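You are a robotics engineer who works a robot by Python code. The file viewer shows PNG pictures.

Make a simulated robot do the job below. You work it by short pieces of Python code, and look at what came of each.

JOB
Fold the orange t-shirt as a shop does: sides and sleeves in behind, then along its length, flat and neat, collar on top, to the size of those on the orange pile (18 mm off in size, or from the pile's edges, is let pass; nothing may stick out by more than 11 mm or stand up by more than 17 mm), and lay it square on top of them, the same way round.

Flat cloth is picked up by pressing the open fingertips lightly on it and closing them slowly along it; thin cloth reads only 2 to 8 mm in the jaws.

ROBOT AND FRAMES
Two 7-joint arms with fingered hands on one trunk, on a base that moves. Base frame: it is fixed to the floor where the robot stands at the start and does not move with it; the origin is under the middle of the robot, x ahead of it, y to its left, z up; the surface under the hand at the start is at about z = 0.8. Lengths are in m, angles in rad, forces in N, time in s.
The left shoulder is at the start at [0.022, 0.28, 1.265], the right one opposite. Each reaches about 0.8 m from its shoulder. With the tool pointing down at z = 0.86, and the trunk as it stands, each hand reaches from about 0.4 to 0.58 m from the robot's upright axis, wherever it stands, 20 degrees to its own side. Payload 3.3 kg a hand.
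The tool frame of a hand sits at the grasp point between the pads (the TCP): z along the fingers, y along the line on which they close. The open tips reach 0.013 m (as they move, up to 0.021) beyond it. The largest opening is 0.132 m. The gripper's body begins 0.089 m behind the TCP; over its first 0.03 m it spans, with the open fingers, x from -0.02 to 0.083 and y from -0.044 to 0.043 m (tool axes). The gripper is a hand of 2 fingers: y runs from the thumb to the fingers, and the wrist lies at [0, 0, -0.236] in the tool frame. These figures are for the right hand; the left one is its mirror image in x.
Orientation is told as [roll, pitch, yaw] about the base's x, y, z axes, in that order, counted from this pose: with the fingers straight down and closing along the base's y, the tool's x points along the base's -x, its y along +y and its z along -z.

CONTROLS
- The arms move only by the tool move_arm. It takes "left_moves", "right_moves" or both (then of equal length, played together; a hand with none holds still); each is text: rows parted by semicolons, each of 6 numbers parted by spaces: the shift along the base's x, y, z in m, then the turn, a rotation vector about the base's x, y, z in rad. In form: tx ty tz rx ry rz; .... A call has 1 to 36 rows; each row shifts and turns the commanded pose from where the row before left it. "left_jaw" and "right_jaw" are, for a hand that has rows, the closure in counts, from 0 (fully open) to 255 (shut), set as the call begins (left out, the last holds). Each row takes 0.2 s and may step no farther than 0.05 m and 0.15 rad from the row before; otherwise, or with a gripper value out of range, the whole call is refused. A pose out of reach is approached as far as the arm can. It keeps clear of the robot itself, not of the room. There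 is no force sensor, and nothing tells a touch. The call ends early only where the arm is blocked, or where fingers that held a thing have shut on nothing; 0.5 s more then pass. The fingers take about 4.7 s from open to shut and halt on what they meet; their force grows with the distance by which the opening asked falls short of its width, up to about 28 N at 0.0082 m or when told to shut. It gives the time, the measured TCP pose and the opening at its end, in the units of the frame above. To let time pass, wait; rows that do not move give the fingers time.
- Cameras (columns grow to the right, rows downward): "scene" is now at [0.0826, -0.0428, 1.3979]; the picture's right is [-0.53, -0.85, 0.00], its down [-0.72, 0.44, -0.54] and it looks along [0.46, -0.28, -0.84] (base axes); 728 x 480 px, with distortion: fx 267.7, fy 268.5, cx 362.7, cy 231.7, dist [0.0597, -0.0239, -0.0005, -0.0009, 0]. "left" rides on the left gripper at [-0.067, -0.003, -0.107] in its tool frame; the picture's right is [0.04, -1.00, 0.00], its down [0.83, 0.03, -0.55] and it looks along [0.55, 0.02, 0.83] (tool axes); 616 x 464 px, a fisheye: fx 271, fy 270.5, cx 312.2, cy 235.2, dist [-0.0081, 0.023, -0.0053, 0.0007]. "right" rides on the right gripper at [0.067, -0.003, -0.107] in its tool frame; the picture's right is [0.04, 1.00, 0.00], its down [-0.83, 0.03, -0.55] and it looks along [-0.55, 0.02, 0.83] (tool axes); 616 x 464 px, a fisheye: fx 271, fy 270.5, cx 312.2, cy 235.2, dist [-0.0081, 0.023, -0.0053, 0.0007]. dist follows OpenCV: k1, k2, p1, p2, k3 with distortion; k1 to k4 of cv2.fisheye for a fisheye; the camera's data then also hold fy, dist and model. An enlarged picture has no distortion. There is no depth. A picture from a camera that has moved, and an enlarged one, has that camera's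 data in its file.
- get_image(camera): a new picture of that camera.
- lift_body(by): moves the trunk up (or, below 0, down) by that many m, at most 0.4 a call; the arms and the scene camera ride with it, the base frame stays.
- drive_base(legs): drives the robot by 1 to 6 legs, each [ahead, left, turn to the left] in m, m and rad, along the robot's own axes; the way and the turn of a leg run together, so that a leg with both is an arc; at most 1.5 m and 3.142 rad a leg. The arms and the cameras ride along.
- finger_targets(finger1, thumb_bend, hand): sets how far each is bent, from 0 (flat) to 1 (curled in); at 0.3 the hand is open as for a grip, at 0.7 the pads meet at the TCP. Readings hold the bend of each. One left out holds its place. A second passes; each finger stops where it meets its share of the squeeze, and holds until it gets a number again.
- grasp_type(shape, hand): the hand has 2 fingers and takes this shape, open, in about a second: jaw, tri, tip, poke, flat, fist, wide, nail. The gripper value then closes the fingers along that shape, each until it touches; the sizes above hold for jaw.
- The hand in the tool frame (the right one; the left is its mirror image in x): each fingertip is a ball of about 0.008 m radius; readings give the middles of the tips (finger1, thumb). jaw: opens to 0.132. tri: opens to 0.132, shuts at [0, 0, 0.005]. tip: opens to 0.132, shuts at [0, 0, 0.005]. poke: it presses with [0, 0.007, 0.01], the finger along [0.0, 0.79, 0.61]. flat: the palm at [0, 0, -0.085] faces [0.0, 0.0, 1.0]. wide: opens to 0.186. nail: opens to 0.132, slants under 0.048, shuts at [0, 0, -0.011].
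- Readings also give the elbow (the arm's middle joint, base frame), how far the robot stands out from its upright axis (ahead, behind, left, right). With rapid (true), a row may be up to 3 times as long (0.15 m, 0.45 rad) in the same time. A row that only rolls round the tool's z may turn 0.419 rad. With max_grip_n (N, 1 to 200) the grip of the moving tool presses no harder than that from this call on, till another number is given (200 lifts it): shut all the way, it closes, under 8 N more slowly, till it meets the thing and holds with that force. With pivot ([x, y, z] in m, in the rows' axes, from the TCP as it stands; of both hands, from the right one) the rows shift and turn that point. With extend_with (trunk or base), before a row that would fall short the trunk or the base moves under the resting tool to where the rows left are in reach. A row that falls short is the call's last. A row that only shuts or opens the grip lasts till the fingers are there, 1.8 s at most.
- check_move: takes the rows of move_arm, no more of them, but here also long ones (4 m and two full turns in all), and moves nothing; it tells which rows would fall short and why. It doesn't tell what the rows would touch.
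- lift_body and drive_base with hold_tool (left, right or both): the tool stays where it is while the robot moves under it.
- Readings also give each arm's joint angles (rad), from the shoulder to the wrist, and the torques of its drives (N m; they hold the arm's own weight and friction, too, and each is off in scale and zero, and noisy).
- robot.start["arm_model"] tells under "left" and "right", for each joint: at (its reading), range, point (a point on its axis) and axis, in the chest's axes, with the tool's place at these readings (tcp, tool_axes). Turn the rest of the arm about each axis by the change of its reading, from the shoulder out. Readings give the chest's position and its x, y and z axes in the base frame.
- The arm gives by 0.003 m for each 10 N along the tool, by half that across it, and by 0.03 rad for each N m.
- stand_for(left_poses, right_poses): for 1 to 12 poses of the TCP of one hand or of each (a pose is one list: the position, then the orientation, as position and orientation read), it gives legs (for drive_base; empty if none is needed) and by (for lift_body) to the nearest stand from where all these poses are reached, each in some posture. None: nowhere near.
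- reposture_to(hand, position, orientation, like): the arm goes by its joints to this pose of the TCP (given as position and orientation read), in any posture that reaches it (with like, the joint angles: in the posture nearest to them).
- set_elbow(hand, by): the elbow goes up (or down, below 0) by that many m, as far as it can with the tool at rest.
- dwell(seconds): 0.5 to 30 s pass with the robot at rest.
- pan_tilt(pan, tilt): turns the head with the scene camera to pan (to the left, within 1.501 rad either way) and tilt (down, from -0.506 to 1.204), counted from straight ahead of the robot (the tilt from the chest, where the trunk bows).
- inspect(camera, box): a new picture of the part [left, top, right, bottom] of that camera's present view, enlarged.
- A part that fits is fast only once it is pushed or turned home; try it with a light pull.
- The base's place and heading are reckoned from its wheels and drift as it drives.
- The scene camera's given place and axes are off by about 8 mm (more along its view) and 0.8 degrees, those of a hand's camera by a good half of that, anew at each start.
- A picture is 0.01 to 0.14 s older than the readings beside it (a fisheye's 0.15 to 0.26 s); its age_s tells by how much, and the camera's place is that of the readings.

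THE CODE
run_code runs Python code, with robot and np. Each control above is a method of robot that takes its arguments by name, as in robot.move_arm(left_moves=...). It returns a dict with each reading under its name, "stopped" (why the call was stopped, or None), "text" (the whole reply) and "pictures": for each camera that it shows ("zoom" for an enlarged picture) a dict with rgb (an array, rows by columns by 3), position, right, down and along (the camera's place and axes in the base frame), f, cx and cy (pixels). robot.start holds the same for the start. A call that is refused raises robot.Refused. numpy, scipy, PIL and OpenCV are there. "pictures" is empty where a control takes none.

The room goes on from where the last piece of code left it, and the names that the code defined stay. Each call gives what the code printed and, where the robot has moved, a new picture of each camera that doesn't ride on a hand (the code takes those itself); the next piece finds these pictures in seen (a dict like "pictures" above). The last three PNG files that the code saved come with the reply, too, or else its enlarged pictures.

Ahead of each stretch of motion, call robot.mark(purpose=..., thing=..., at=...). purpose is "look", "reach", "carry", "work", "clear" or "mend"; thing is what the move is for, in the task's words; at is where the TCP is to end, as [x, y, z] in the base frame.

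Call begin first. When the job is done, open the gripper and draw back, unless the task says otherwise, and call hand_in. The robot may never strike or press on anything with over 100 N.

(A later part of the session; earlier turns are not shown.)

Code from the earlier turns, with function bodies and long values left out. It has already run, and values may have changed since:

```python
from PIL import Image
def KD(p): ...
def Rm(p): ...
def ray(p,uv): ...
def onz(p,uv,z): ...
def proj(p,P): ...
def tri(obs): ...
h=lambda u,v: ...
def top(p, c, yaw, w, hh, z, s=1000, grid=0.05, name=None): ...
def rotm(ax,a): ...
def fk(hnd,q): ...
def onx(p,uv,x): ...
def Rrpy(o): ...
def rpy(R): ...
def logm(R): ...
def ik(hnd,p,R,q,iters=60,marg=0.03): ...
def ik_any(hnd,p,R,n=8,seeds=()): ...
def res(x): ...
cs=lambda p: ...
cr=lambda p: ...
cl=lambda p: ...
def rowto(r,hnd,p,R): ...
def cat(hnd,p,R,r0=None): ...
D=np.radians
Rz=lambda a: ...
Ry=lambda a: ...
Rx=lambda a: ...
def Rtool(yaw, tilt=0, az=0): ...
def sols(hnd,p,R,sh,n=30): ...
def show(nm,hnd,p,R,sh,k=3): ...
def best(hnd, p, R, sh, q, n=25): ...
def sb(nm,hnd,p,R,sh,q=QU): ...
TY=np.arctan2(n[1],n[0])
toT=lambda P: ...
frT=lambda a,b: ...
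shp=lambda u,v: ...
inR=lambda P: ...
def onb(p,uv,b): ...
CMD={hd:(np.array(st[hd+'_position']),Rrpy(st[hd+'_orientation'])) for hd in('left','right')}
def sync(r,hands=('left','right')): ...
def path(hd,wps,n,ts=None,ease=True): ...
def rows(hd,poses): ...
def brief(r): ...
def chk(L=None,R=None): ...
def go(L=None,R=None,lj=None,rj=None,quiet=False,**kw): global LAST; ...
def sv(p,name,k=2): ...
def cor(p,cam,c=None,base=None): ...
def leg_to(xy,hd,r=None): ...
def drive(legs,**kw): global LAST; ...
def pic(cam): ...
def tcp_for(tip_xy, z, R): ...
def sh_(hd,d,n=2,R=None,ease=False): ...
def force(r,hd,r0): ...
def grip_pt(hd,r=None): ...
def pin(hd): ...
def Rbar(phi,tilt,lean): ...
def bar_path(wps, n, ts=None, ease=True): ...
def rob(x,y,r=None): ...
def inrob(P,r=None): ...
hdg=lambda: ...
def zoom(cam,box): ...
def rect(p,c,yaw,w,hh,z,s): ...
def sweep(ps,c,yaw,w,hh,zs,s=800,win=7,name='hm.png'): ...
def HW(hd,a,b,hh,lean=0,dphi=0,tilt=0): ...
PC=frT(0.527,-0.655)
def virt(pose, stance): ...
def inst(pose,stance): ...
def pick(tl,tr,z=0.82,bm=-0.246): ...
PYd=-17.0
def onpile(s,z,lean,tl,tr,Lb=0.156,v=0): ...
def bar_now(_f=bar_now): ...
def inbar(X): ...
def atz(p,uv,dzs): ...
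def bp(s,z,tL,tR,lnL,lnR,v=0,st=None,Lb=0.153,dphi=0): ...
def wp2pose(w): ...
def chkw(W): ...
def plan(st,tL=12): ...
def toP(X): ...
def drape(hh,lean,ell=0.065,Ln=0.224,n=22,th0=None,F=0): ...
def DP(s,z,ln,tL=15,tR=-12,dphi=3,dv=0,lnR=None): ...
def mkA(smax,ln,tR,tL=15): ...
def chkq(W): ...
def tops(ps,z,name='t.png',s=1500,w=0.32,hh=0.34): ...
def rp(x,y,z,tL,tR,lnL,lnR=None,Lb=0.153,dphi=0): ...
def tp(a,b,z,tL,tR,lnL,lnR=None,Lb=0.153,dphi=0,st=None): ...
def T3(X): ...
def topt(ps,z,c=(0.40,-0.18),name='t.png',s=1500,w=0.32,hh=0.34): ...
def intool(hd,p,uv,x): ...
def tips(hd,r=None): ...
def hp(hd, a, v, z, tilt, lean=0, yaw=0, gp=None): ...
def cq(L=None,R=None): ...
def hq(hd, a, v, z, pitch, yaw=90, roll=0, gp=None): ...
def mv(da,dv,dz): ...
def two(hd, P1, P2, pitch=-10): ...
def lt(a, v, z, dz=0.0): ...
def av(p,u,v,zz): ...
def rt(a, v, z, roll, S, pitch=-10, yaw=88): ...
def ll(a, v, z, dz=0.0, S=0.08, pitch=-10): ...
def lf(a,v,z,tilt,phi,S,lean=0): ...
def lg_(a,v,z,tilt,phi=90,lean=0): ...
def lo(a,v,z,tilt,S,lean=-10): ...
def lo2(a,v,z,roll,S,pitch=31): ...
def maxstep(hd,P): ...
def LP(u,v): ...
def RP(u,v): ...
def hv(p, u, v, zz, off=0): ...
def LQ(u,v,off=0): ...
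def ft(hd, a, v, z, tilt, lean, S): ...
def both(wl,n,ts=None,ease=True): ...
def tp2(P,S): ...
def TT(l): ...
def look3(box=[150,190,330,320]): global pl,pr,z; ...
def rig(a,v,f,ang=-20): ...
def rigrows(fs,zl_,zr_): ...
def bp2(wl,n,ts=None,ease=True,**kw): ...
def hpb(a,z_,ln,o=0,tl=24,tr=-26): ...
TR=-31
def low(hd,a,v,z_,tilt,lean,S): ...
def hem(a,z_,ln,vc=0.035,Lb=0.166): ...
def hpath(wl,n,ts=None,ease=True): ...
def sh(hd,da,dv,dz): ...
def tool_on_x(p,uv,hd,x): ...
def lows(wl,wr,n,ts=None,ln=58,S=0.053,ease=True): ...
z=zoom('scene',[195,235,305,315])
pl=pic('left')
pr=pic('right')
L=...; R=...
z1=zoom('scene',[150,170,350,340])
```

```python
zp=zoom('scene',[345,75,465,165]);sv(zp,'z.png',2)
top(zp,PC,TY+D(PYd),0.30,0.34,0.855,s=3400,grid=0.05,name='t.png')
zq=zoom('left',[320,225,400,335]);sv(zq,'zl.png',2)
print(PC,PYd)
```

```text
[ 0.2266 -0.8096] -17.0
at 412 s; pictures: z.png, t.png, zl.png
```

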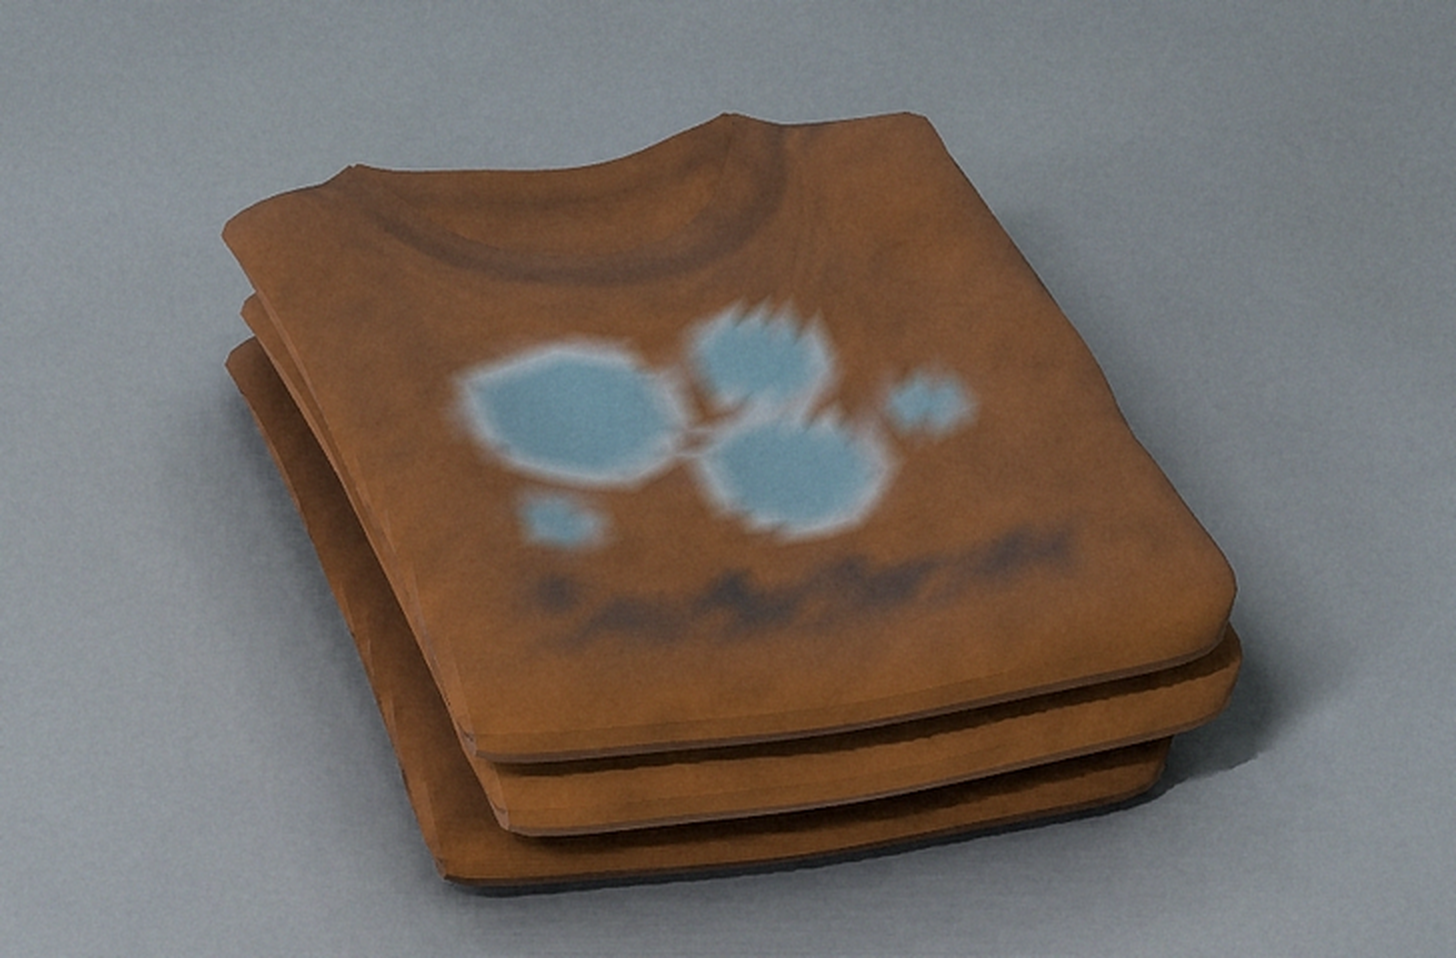

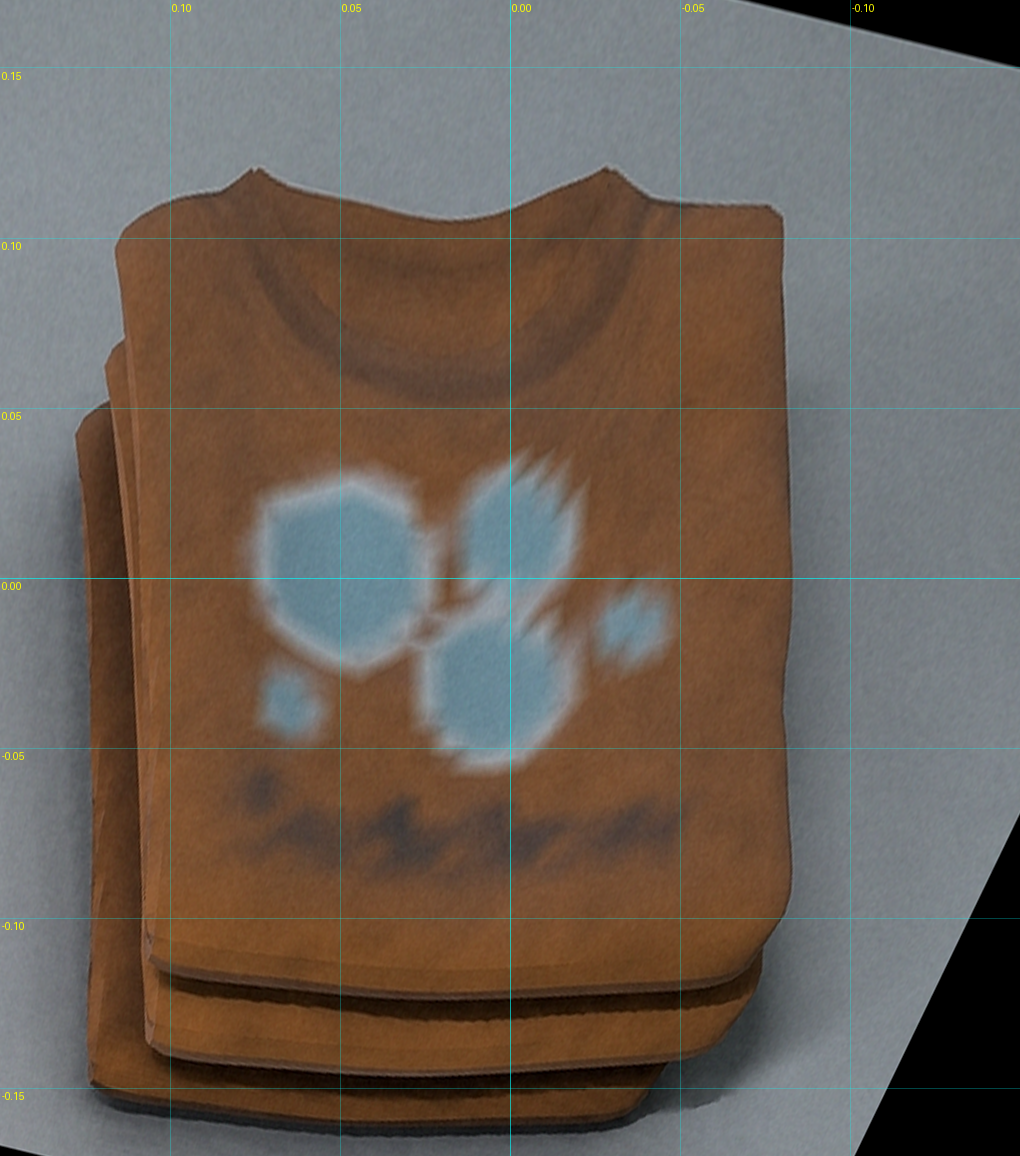

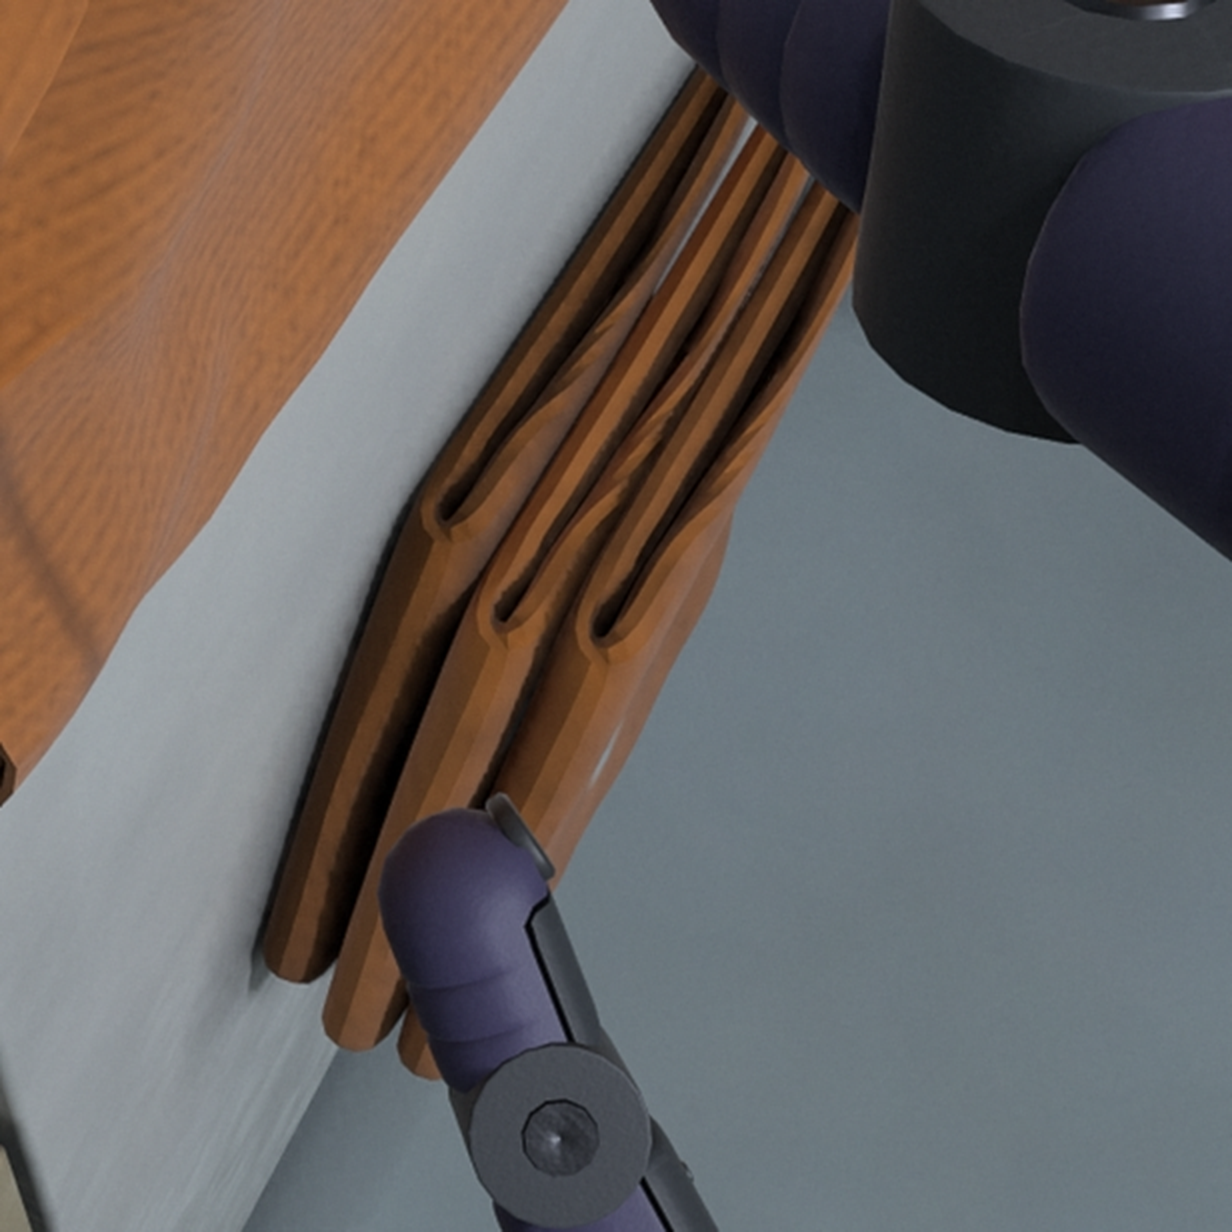

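```python
def thumbs(wl,n,ts=None,ease=True):
    return path('left',[ft('left',a,vl,zl_,24,ln,S_) for a,vl,vr,zl_,zr_,ln,S_ in wl],n,ts,ease),path('right',[ft('right',a,vr,zr_,TR,ln,S_) for a,vl,vr,zl_,zr_,ln,S_ in wl],n,ts,ease)
L,R=thumbs([(0.312,0.106,-0.042,0.848,0.847,52,0.08),(0.334,0.097,-0.039,0.841,0.840,47,0.08),(0.335,0.096,-0.039,0.823,0.821,46,0.08)],9,[3,6,9])
for l,r_ in zip(L,R): print(tp2(l,0.08),tp2(r_,0.08))
sv_=dict(CMD);CMD['left']=L[-1];CMD['right']=R[-1]
L2,R2=thumbs([(0.302,0.106,-0.040,0.823,0.821,50,0.08)],6)
CMD.update(sv_)
print(cq(L+L2,R+R2))
```

```text
([0.307, -0.065, 0.868], [0.263, -0.065, 0.801]) ([0.308, -0.225, 0.867], [0.264, -0.225, 0.8])
([0.308, -0.069, 0.858], [0.262, -0.069, 0.792]) ([0.309, -0.223, 0.857], [0.263, -0.223, 0.791])
([0.311, -0.073, 0.849], [0.263, -0.073, 0.786]) ([0.311, -0.222, 0.848], [0.263, -0.222, 0.785])
([0.318, -0.078, 0.846], [0.267, -0.078, 0.784]) ([0.318, -0.221, 0.845], [0.267, -0.221, 0.783])
([0.329, -0.082, 0.843], [0.276, -0.082, 0.783]) ([0.329, -0.22, 0.842], [0.276, -0.22, 0.782])
([0.334, -0.083, 0.84], [0.279, -0.083, 0.782]) ([0.334, -0.219, 0.839], [0.279, -0.219, 0.781])
([0.335, -0.084, 0.835], [0.28, -0.084, 0.777]) ([0.335, -0.219, 0.834], [0.28, -0.219, 0.775])
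([0.335, -0.084, 0.828], [0.28, -0.084, 0.771]) ([0.335, -0.219, 0.827], [0.28, -0.219, 0.769])
([0.335, -0.084, 0.823], [0.279, -0.084, 0.765]) ([0.335, -0.219, 0.821], [0.279, -0.219, 0.763])
every row is in reach
at 412 s; pictures: scene
```

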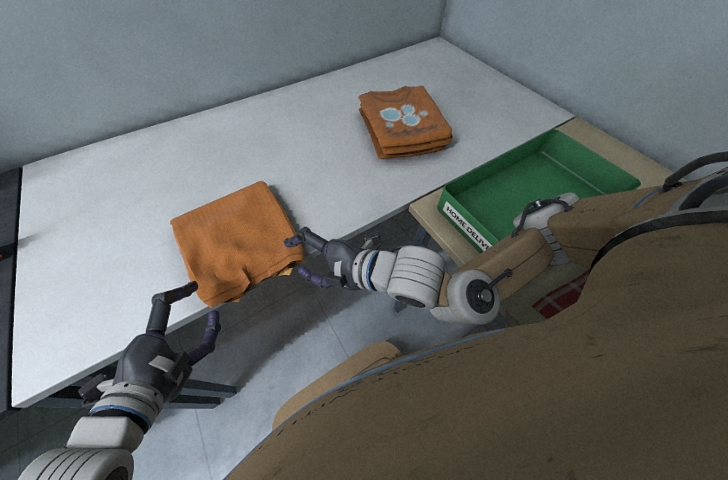

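```python
L,R=thumbs([(0.312,0.106,-0.042,0.848,0.847,52,0.08),(0.334,0.097,-0.039,0.841,0.840,47,0.08),(0.335,0.096,-0.039,0.820,0.820,46,0.08)],9,[3,6,9])
robot.mark(purpose='reach',thing='orange t-shirt',at=[float(x) for x in R[-1][0]])
r=go(L,R,133,133,quiet=True);print(tips('left'),tips('right'))
L2,R2=thumbs([(0.312,0.104,-0.040,0.820,0.820,49,0.08)],5)
robot.mark(purpose='work',thing='orange t-shirt',at=[float(x) for x in R2[-1][0]])
r=go(L2,R2,quiet=True);print(tips('left'),tips('right'))
look3([165,215,335,335]);z1=zoom('scene',[150,170,350,340]);top(z1,frT(0.39,-0.145),TY,0.32,0.38,0.824,s=3200,grid=0.05,name='t.png')
```

```text
[[0.2819, -0.0855, 0.7663], [0.3352, -0.0856, 0.8226]] [[0.2786, -0.2197, 0.7643], [0.3344, -0.2196, 0.8221]]
[[0.2615, -0.0775, 0.763], [0.3117, -0.0775, 0.822]] [[0.259, -0.2207, 0.7613], [0.3117, -0.22, 0.8225]]
at 415 s; pictures: scene, lr.png, z.png, t.png
```

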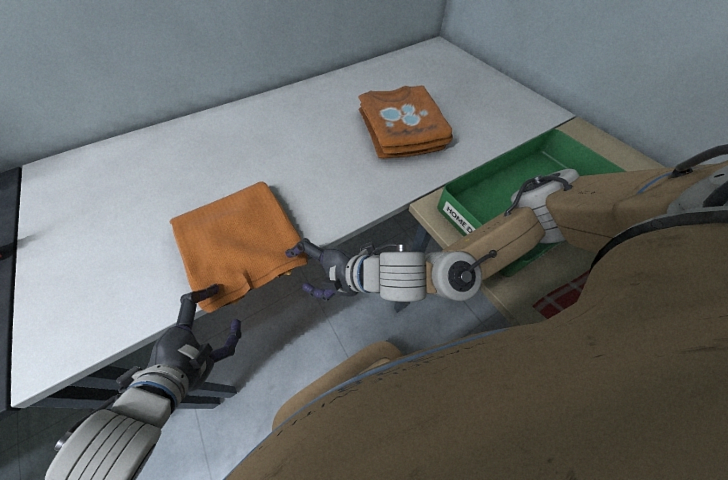

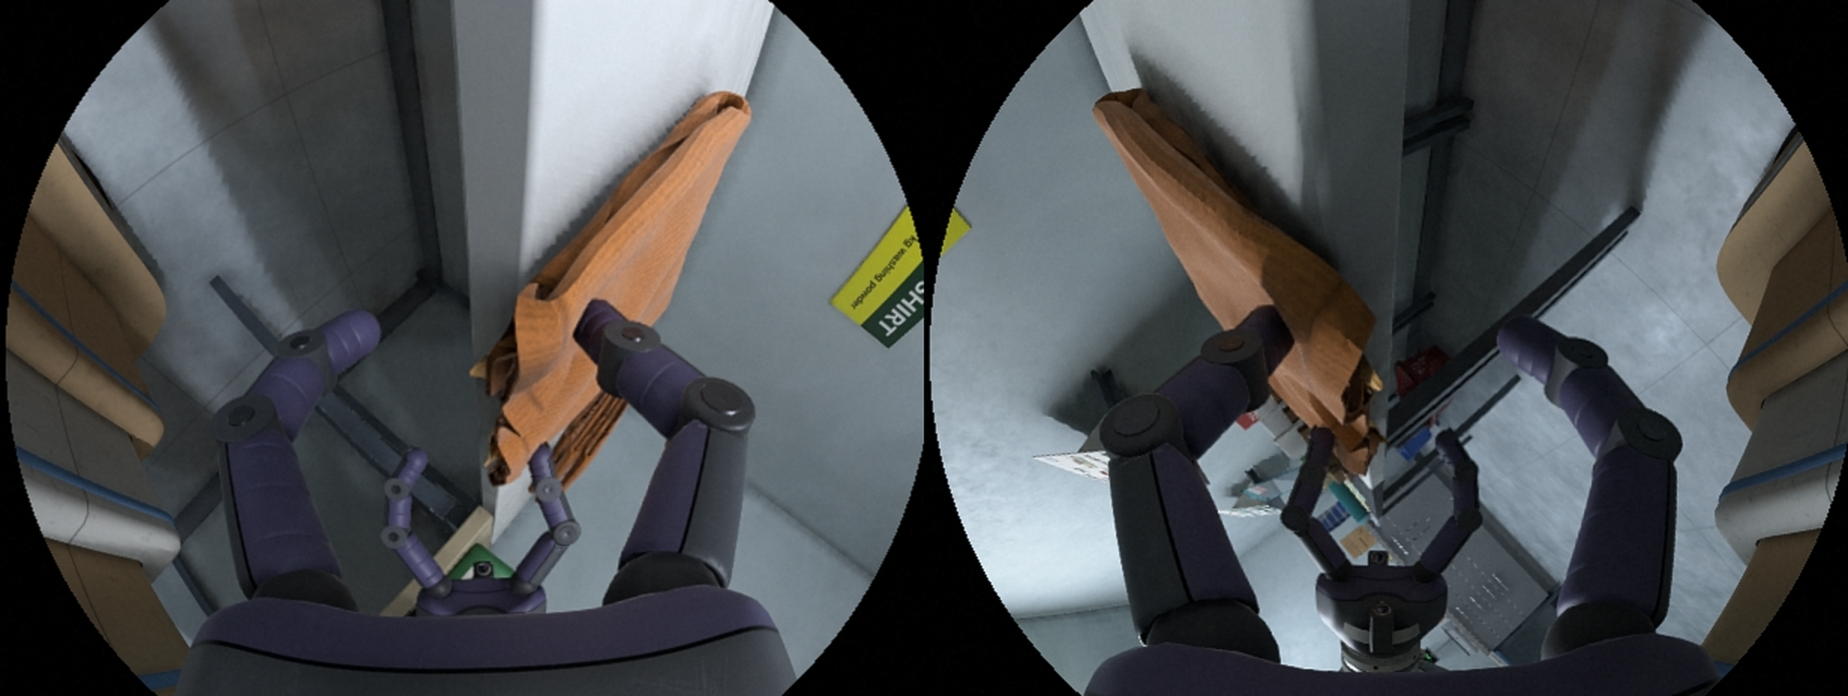

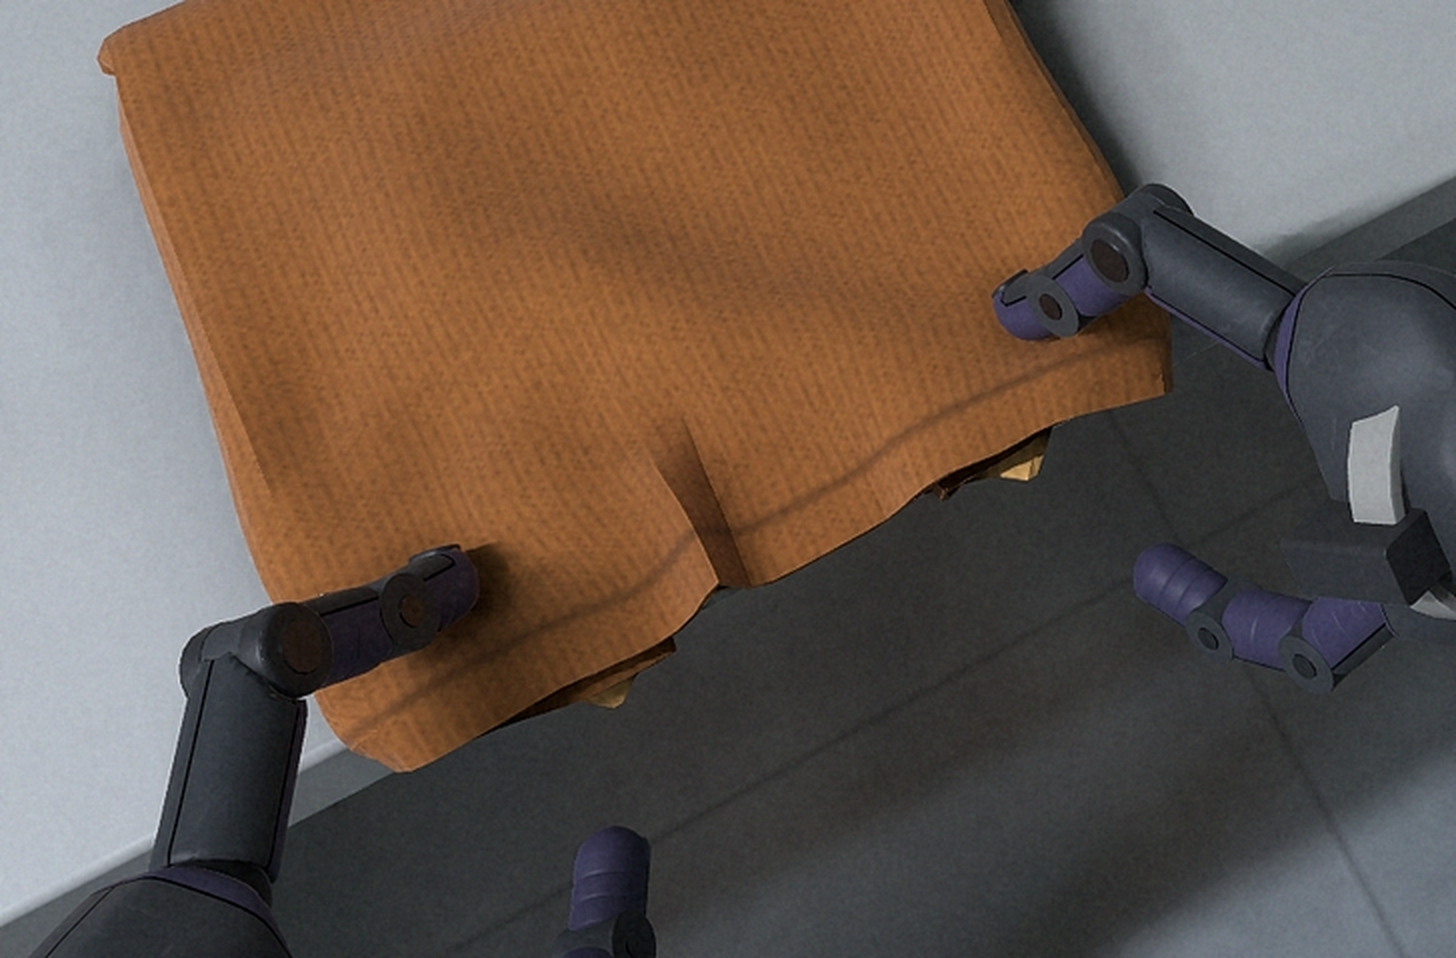

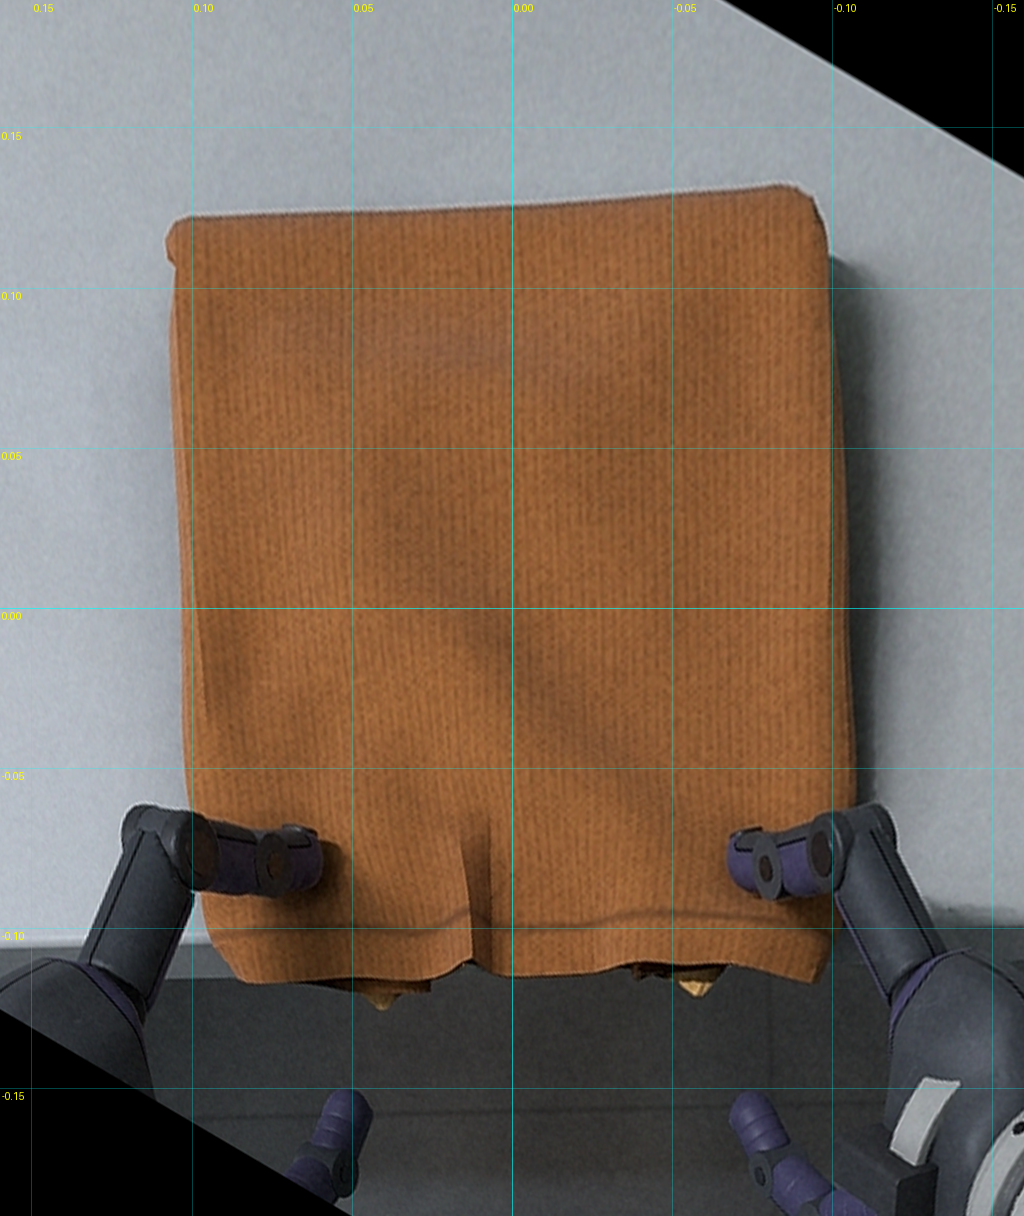

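```python
L,R=thumbs([(0.340,0.103,-0.040,0.8205,0.8205,43,0.08)],6)
print(cq(L,R),tp2(L[-1],0.08))
r=go(L,R,quiet=True);print(tips('left'),tips('right'));r0=r
look3([165,215,335,335]);z1=zoom('scene',[150,170,350,340]);top(z1,frT(0.39,-0.145),TY,0.32,0.38,0.824,s=3200,grid=0.05,name='t.png')
```

```text
every row is in reach ([0.34, -0.077, 0.82], [0.281, -0.077, 0.766])
[[0.2841, -0.0782, 0.7694], [0.3402, -0.0782, 0.8228]] [[0.2806, -0.2203, 0.7679], [0.3389, -0.2201, 0.8226]]
at 417 s; pictures: scene, lr.png, z.png, t.png
```

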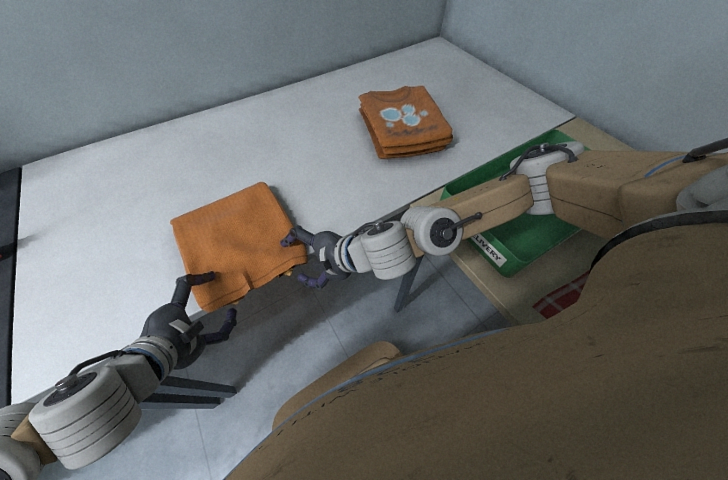

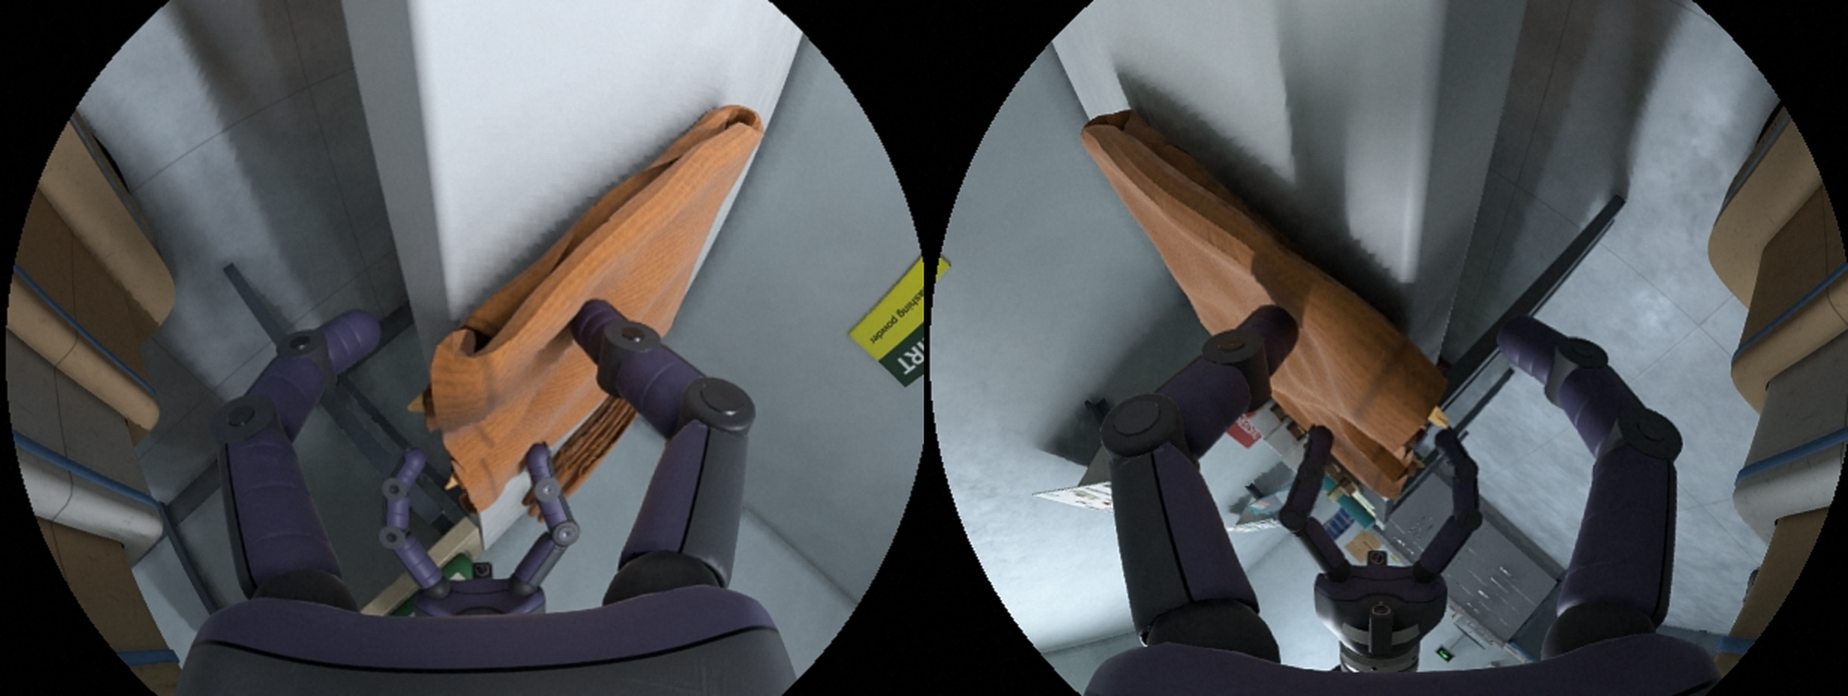

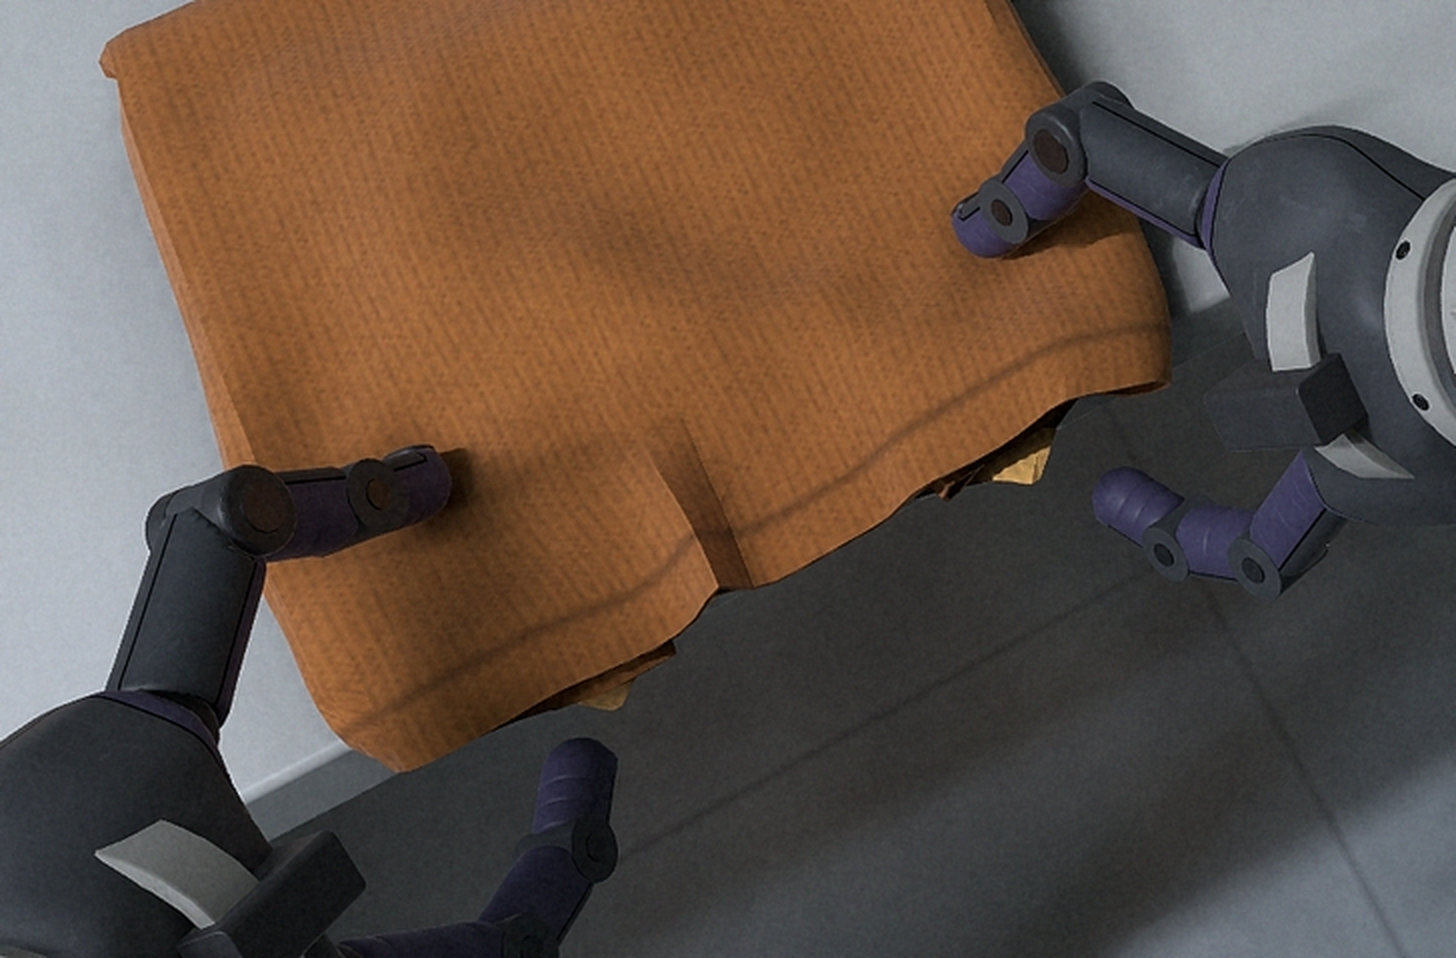

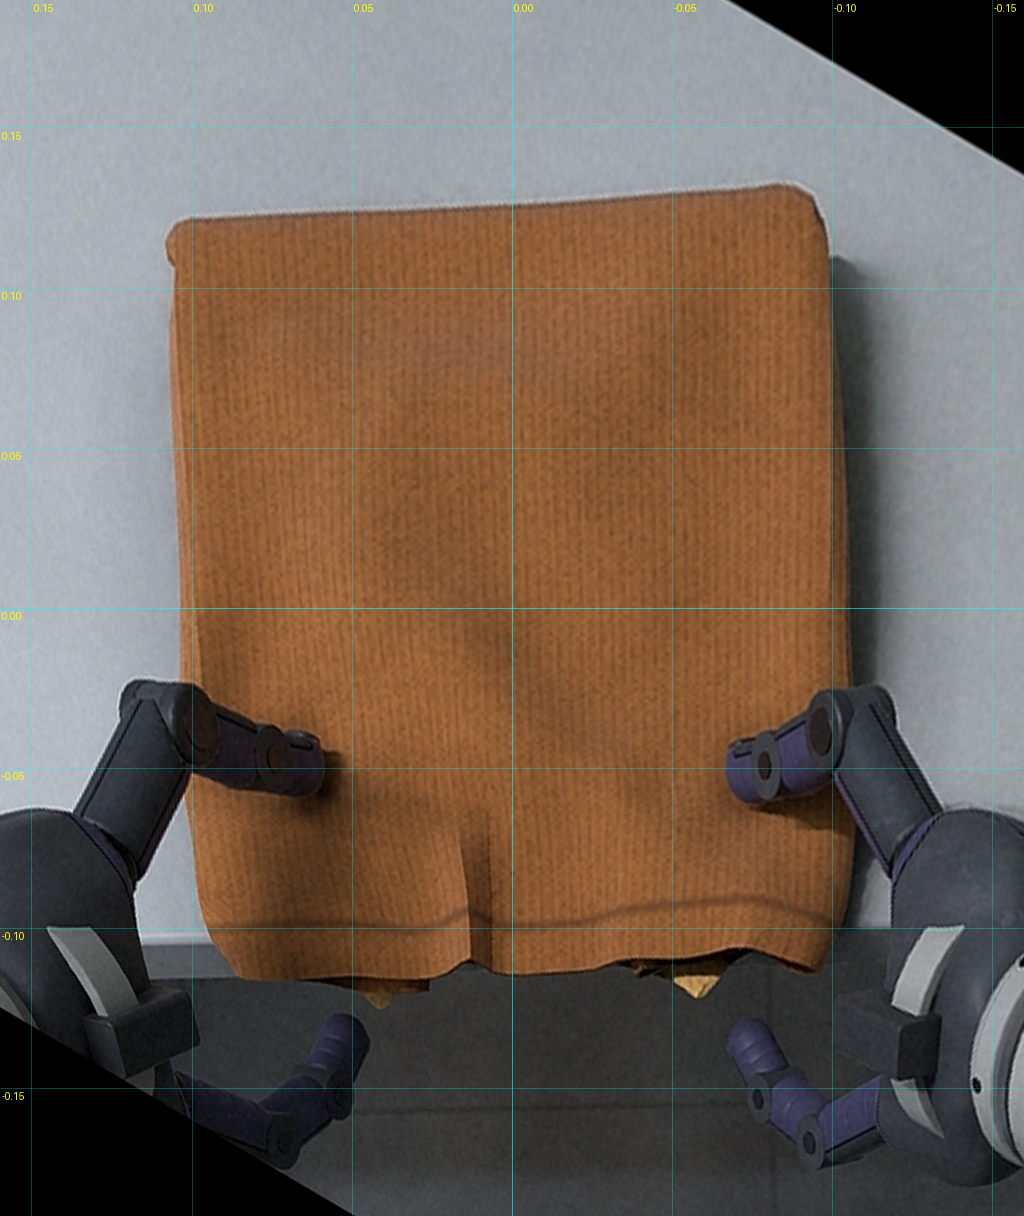

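```python
zl=zoom('left',[250,195,400,345]);sv(zl,'zl.png',2)
zr=zoom('right',[235,195,385,345]);sv(zr,'zr.png',2)
z2=zoom('scene',[190,240,320,325]);sv(z2,'z.png',2)
```

```text
at 417 s; pictures: zl.png, zr.png, z.png
```

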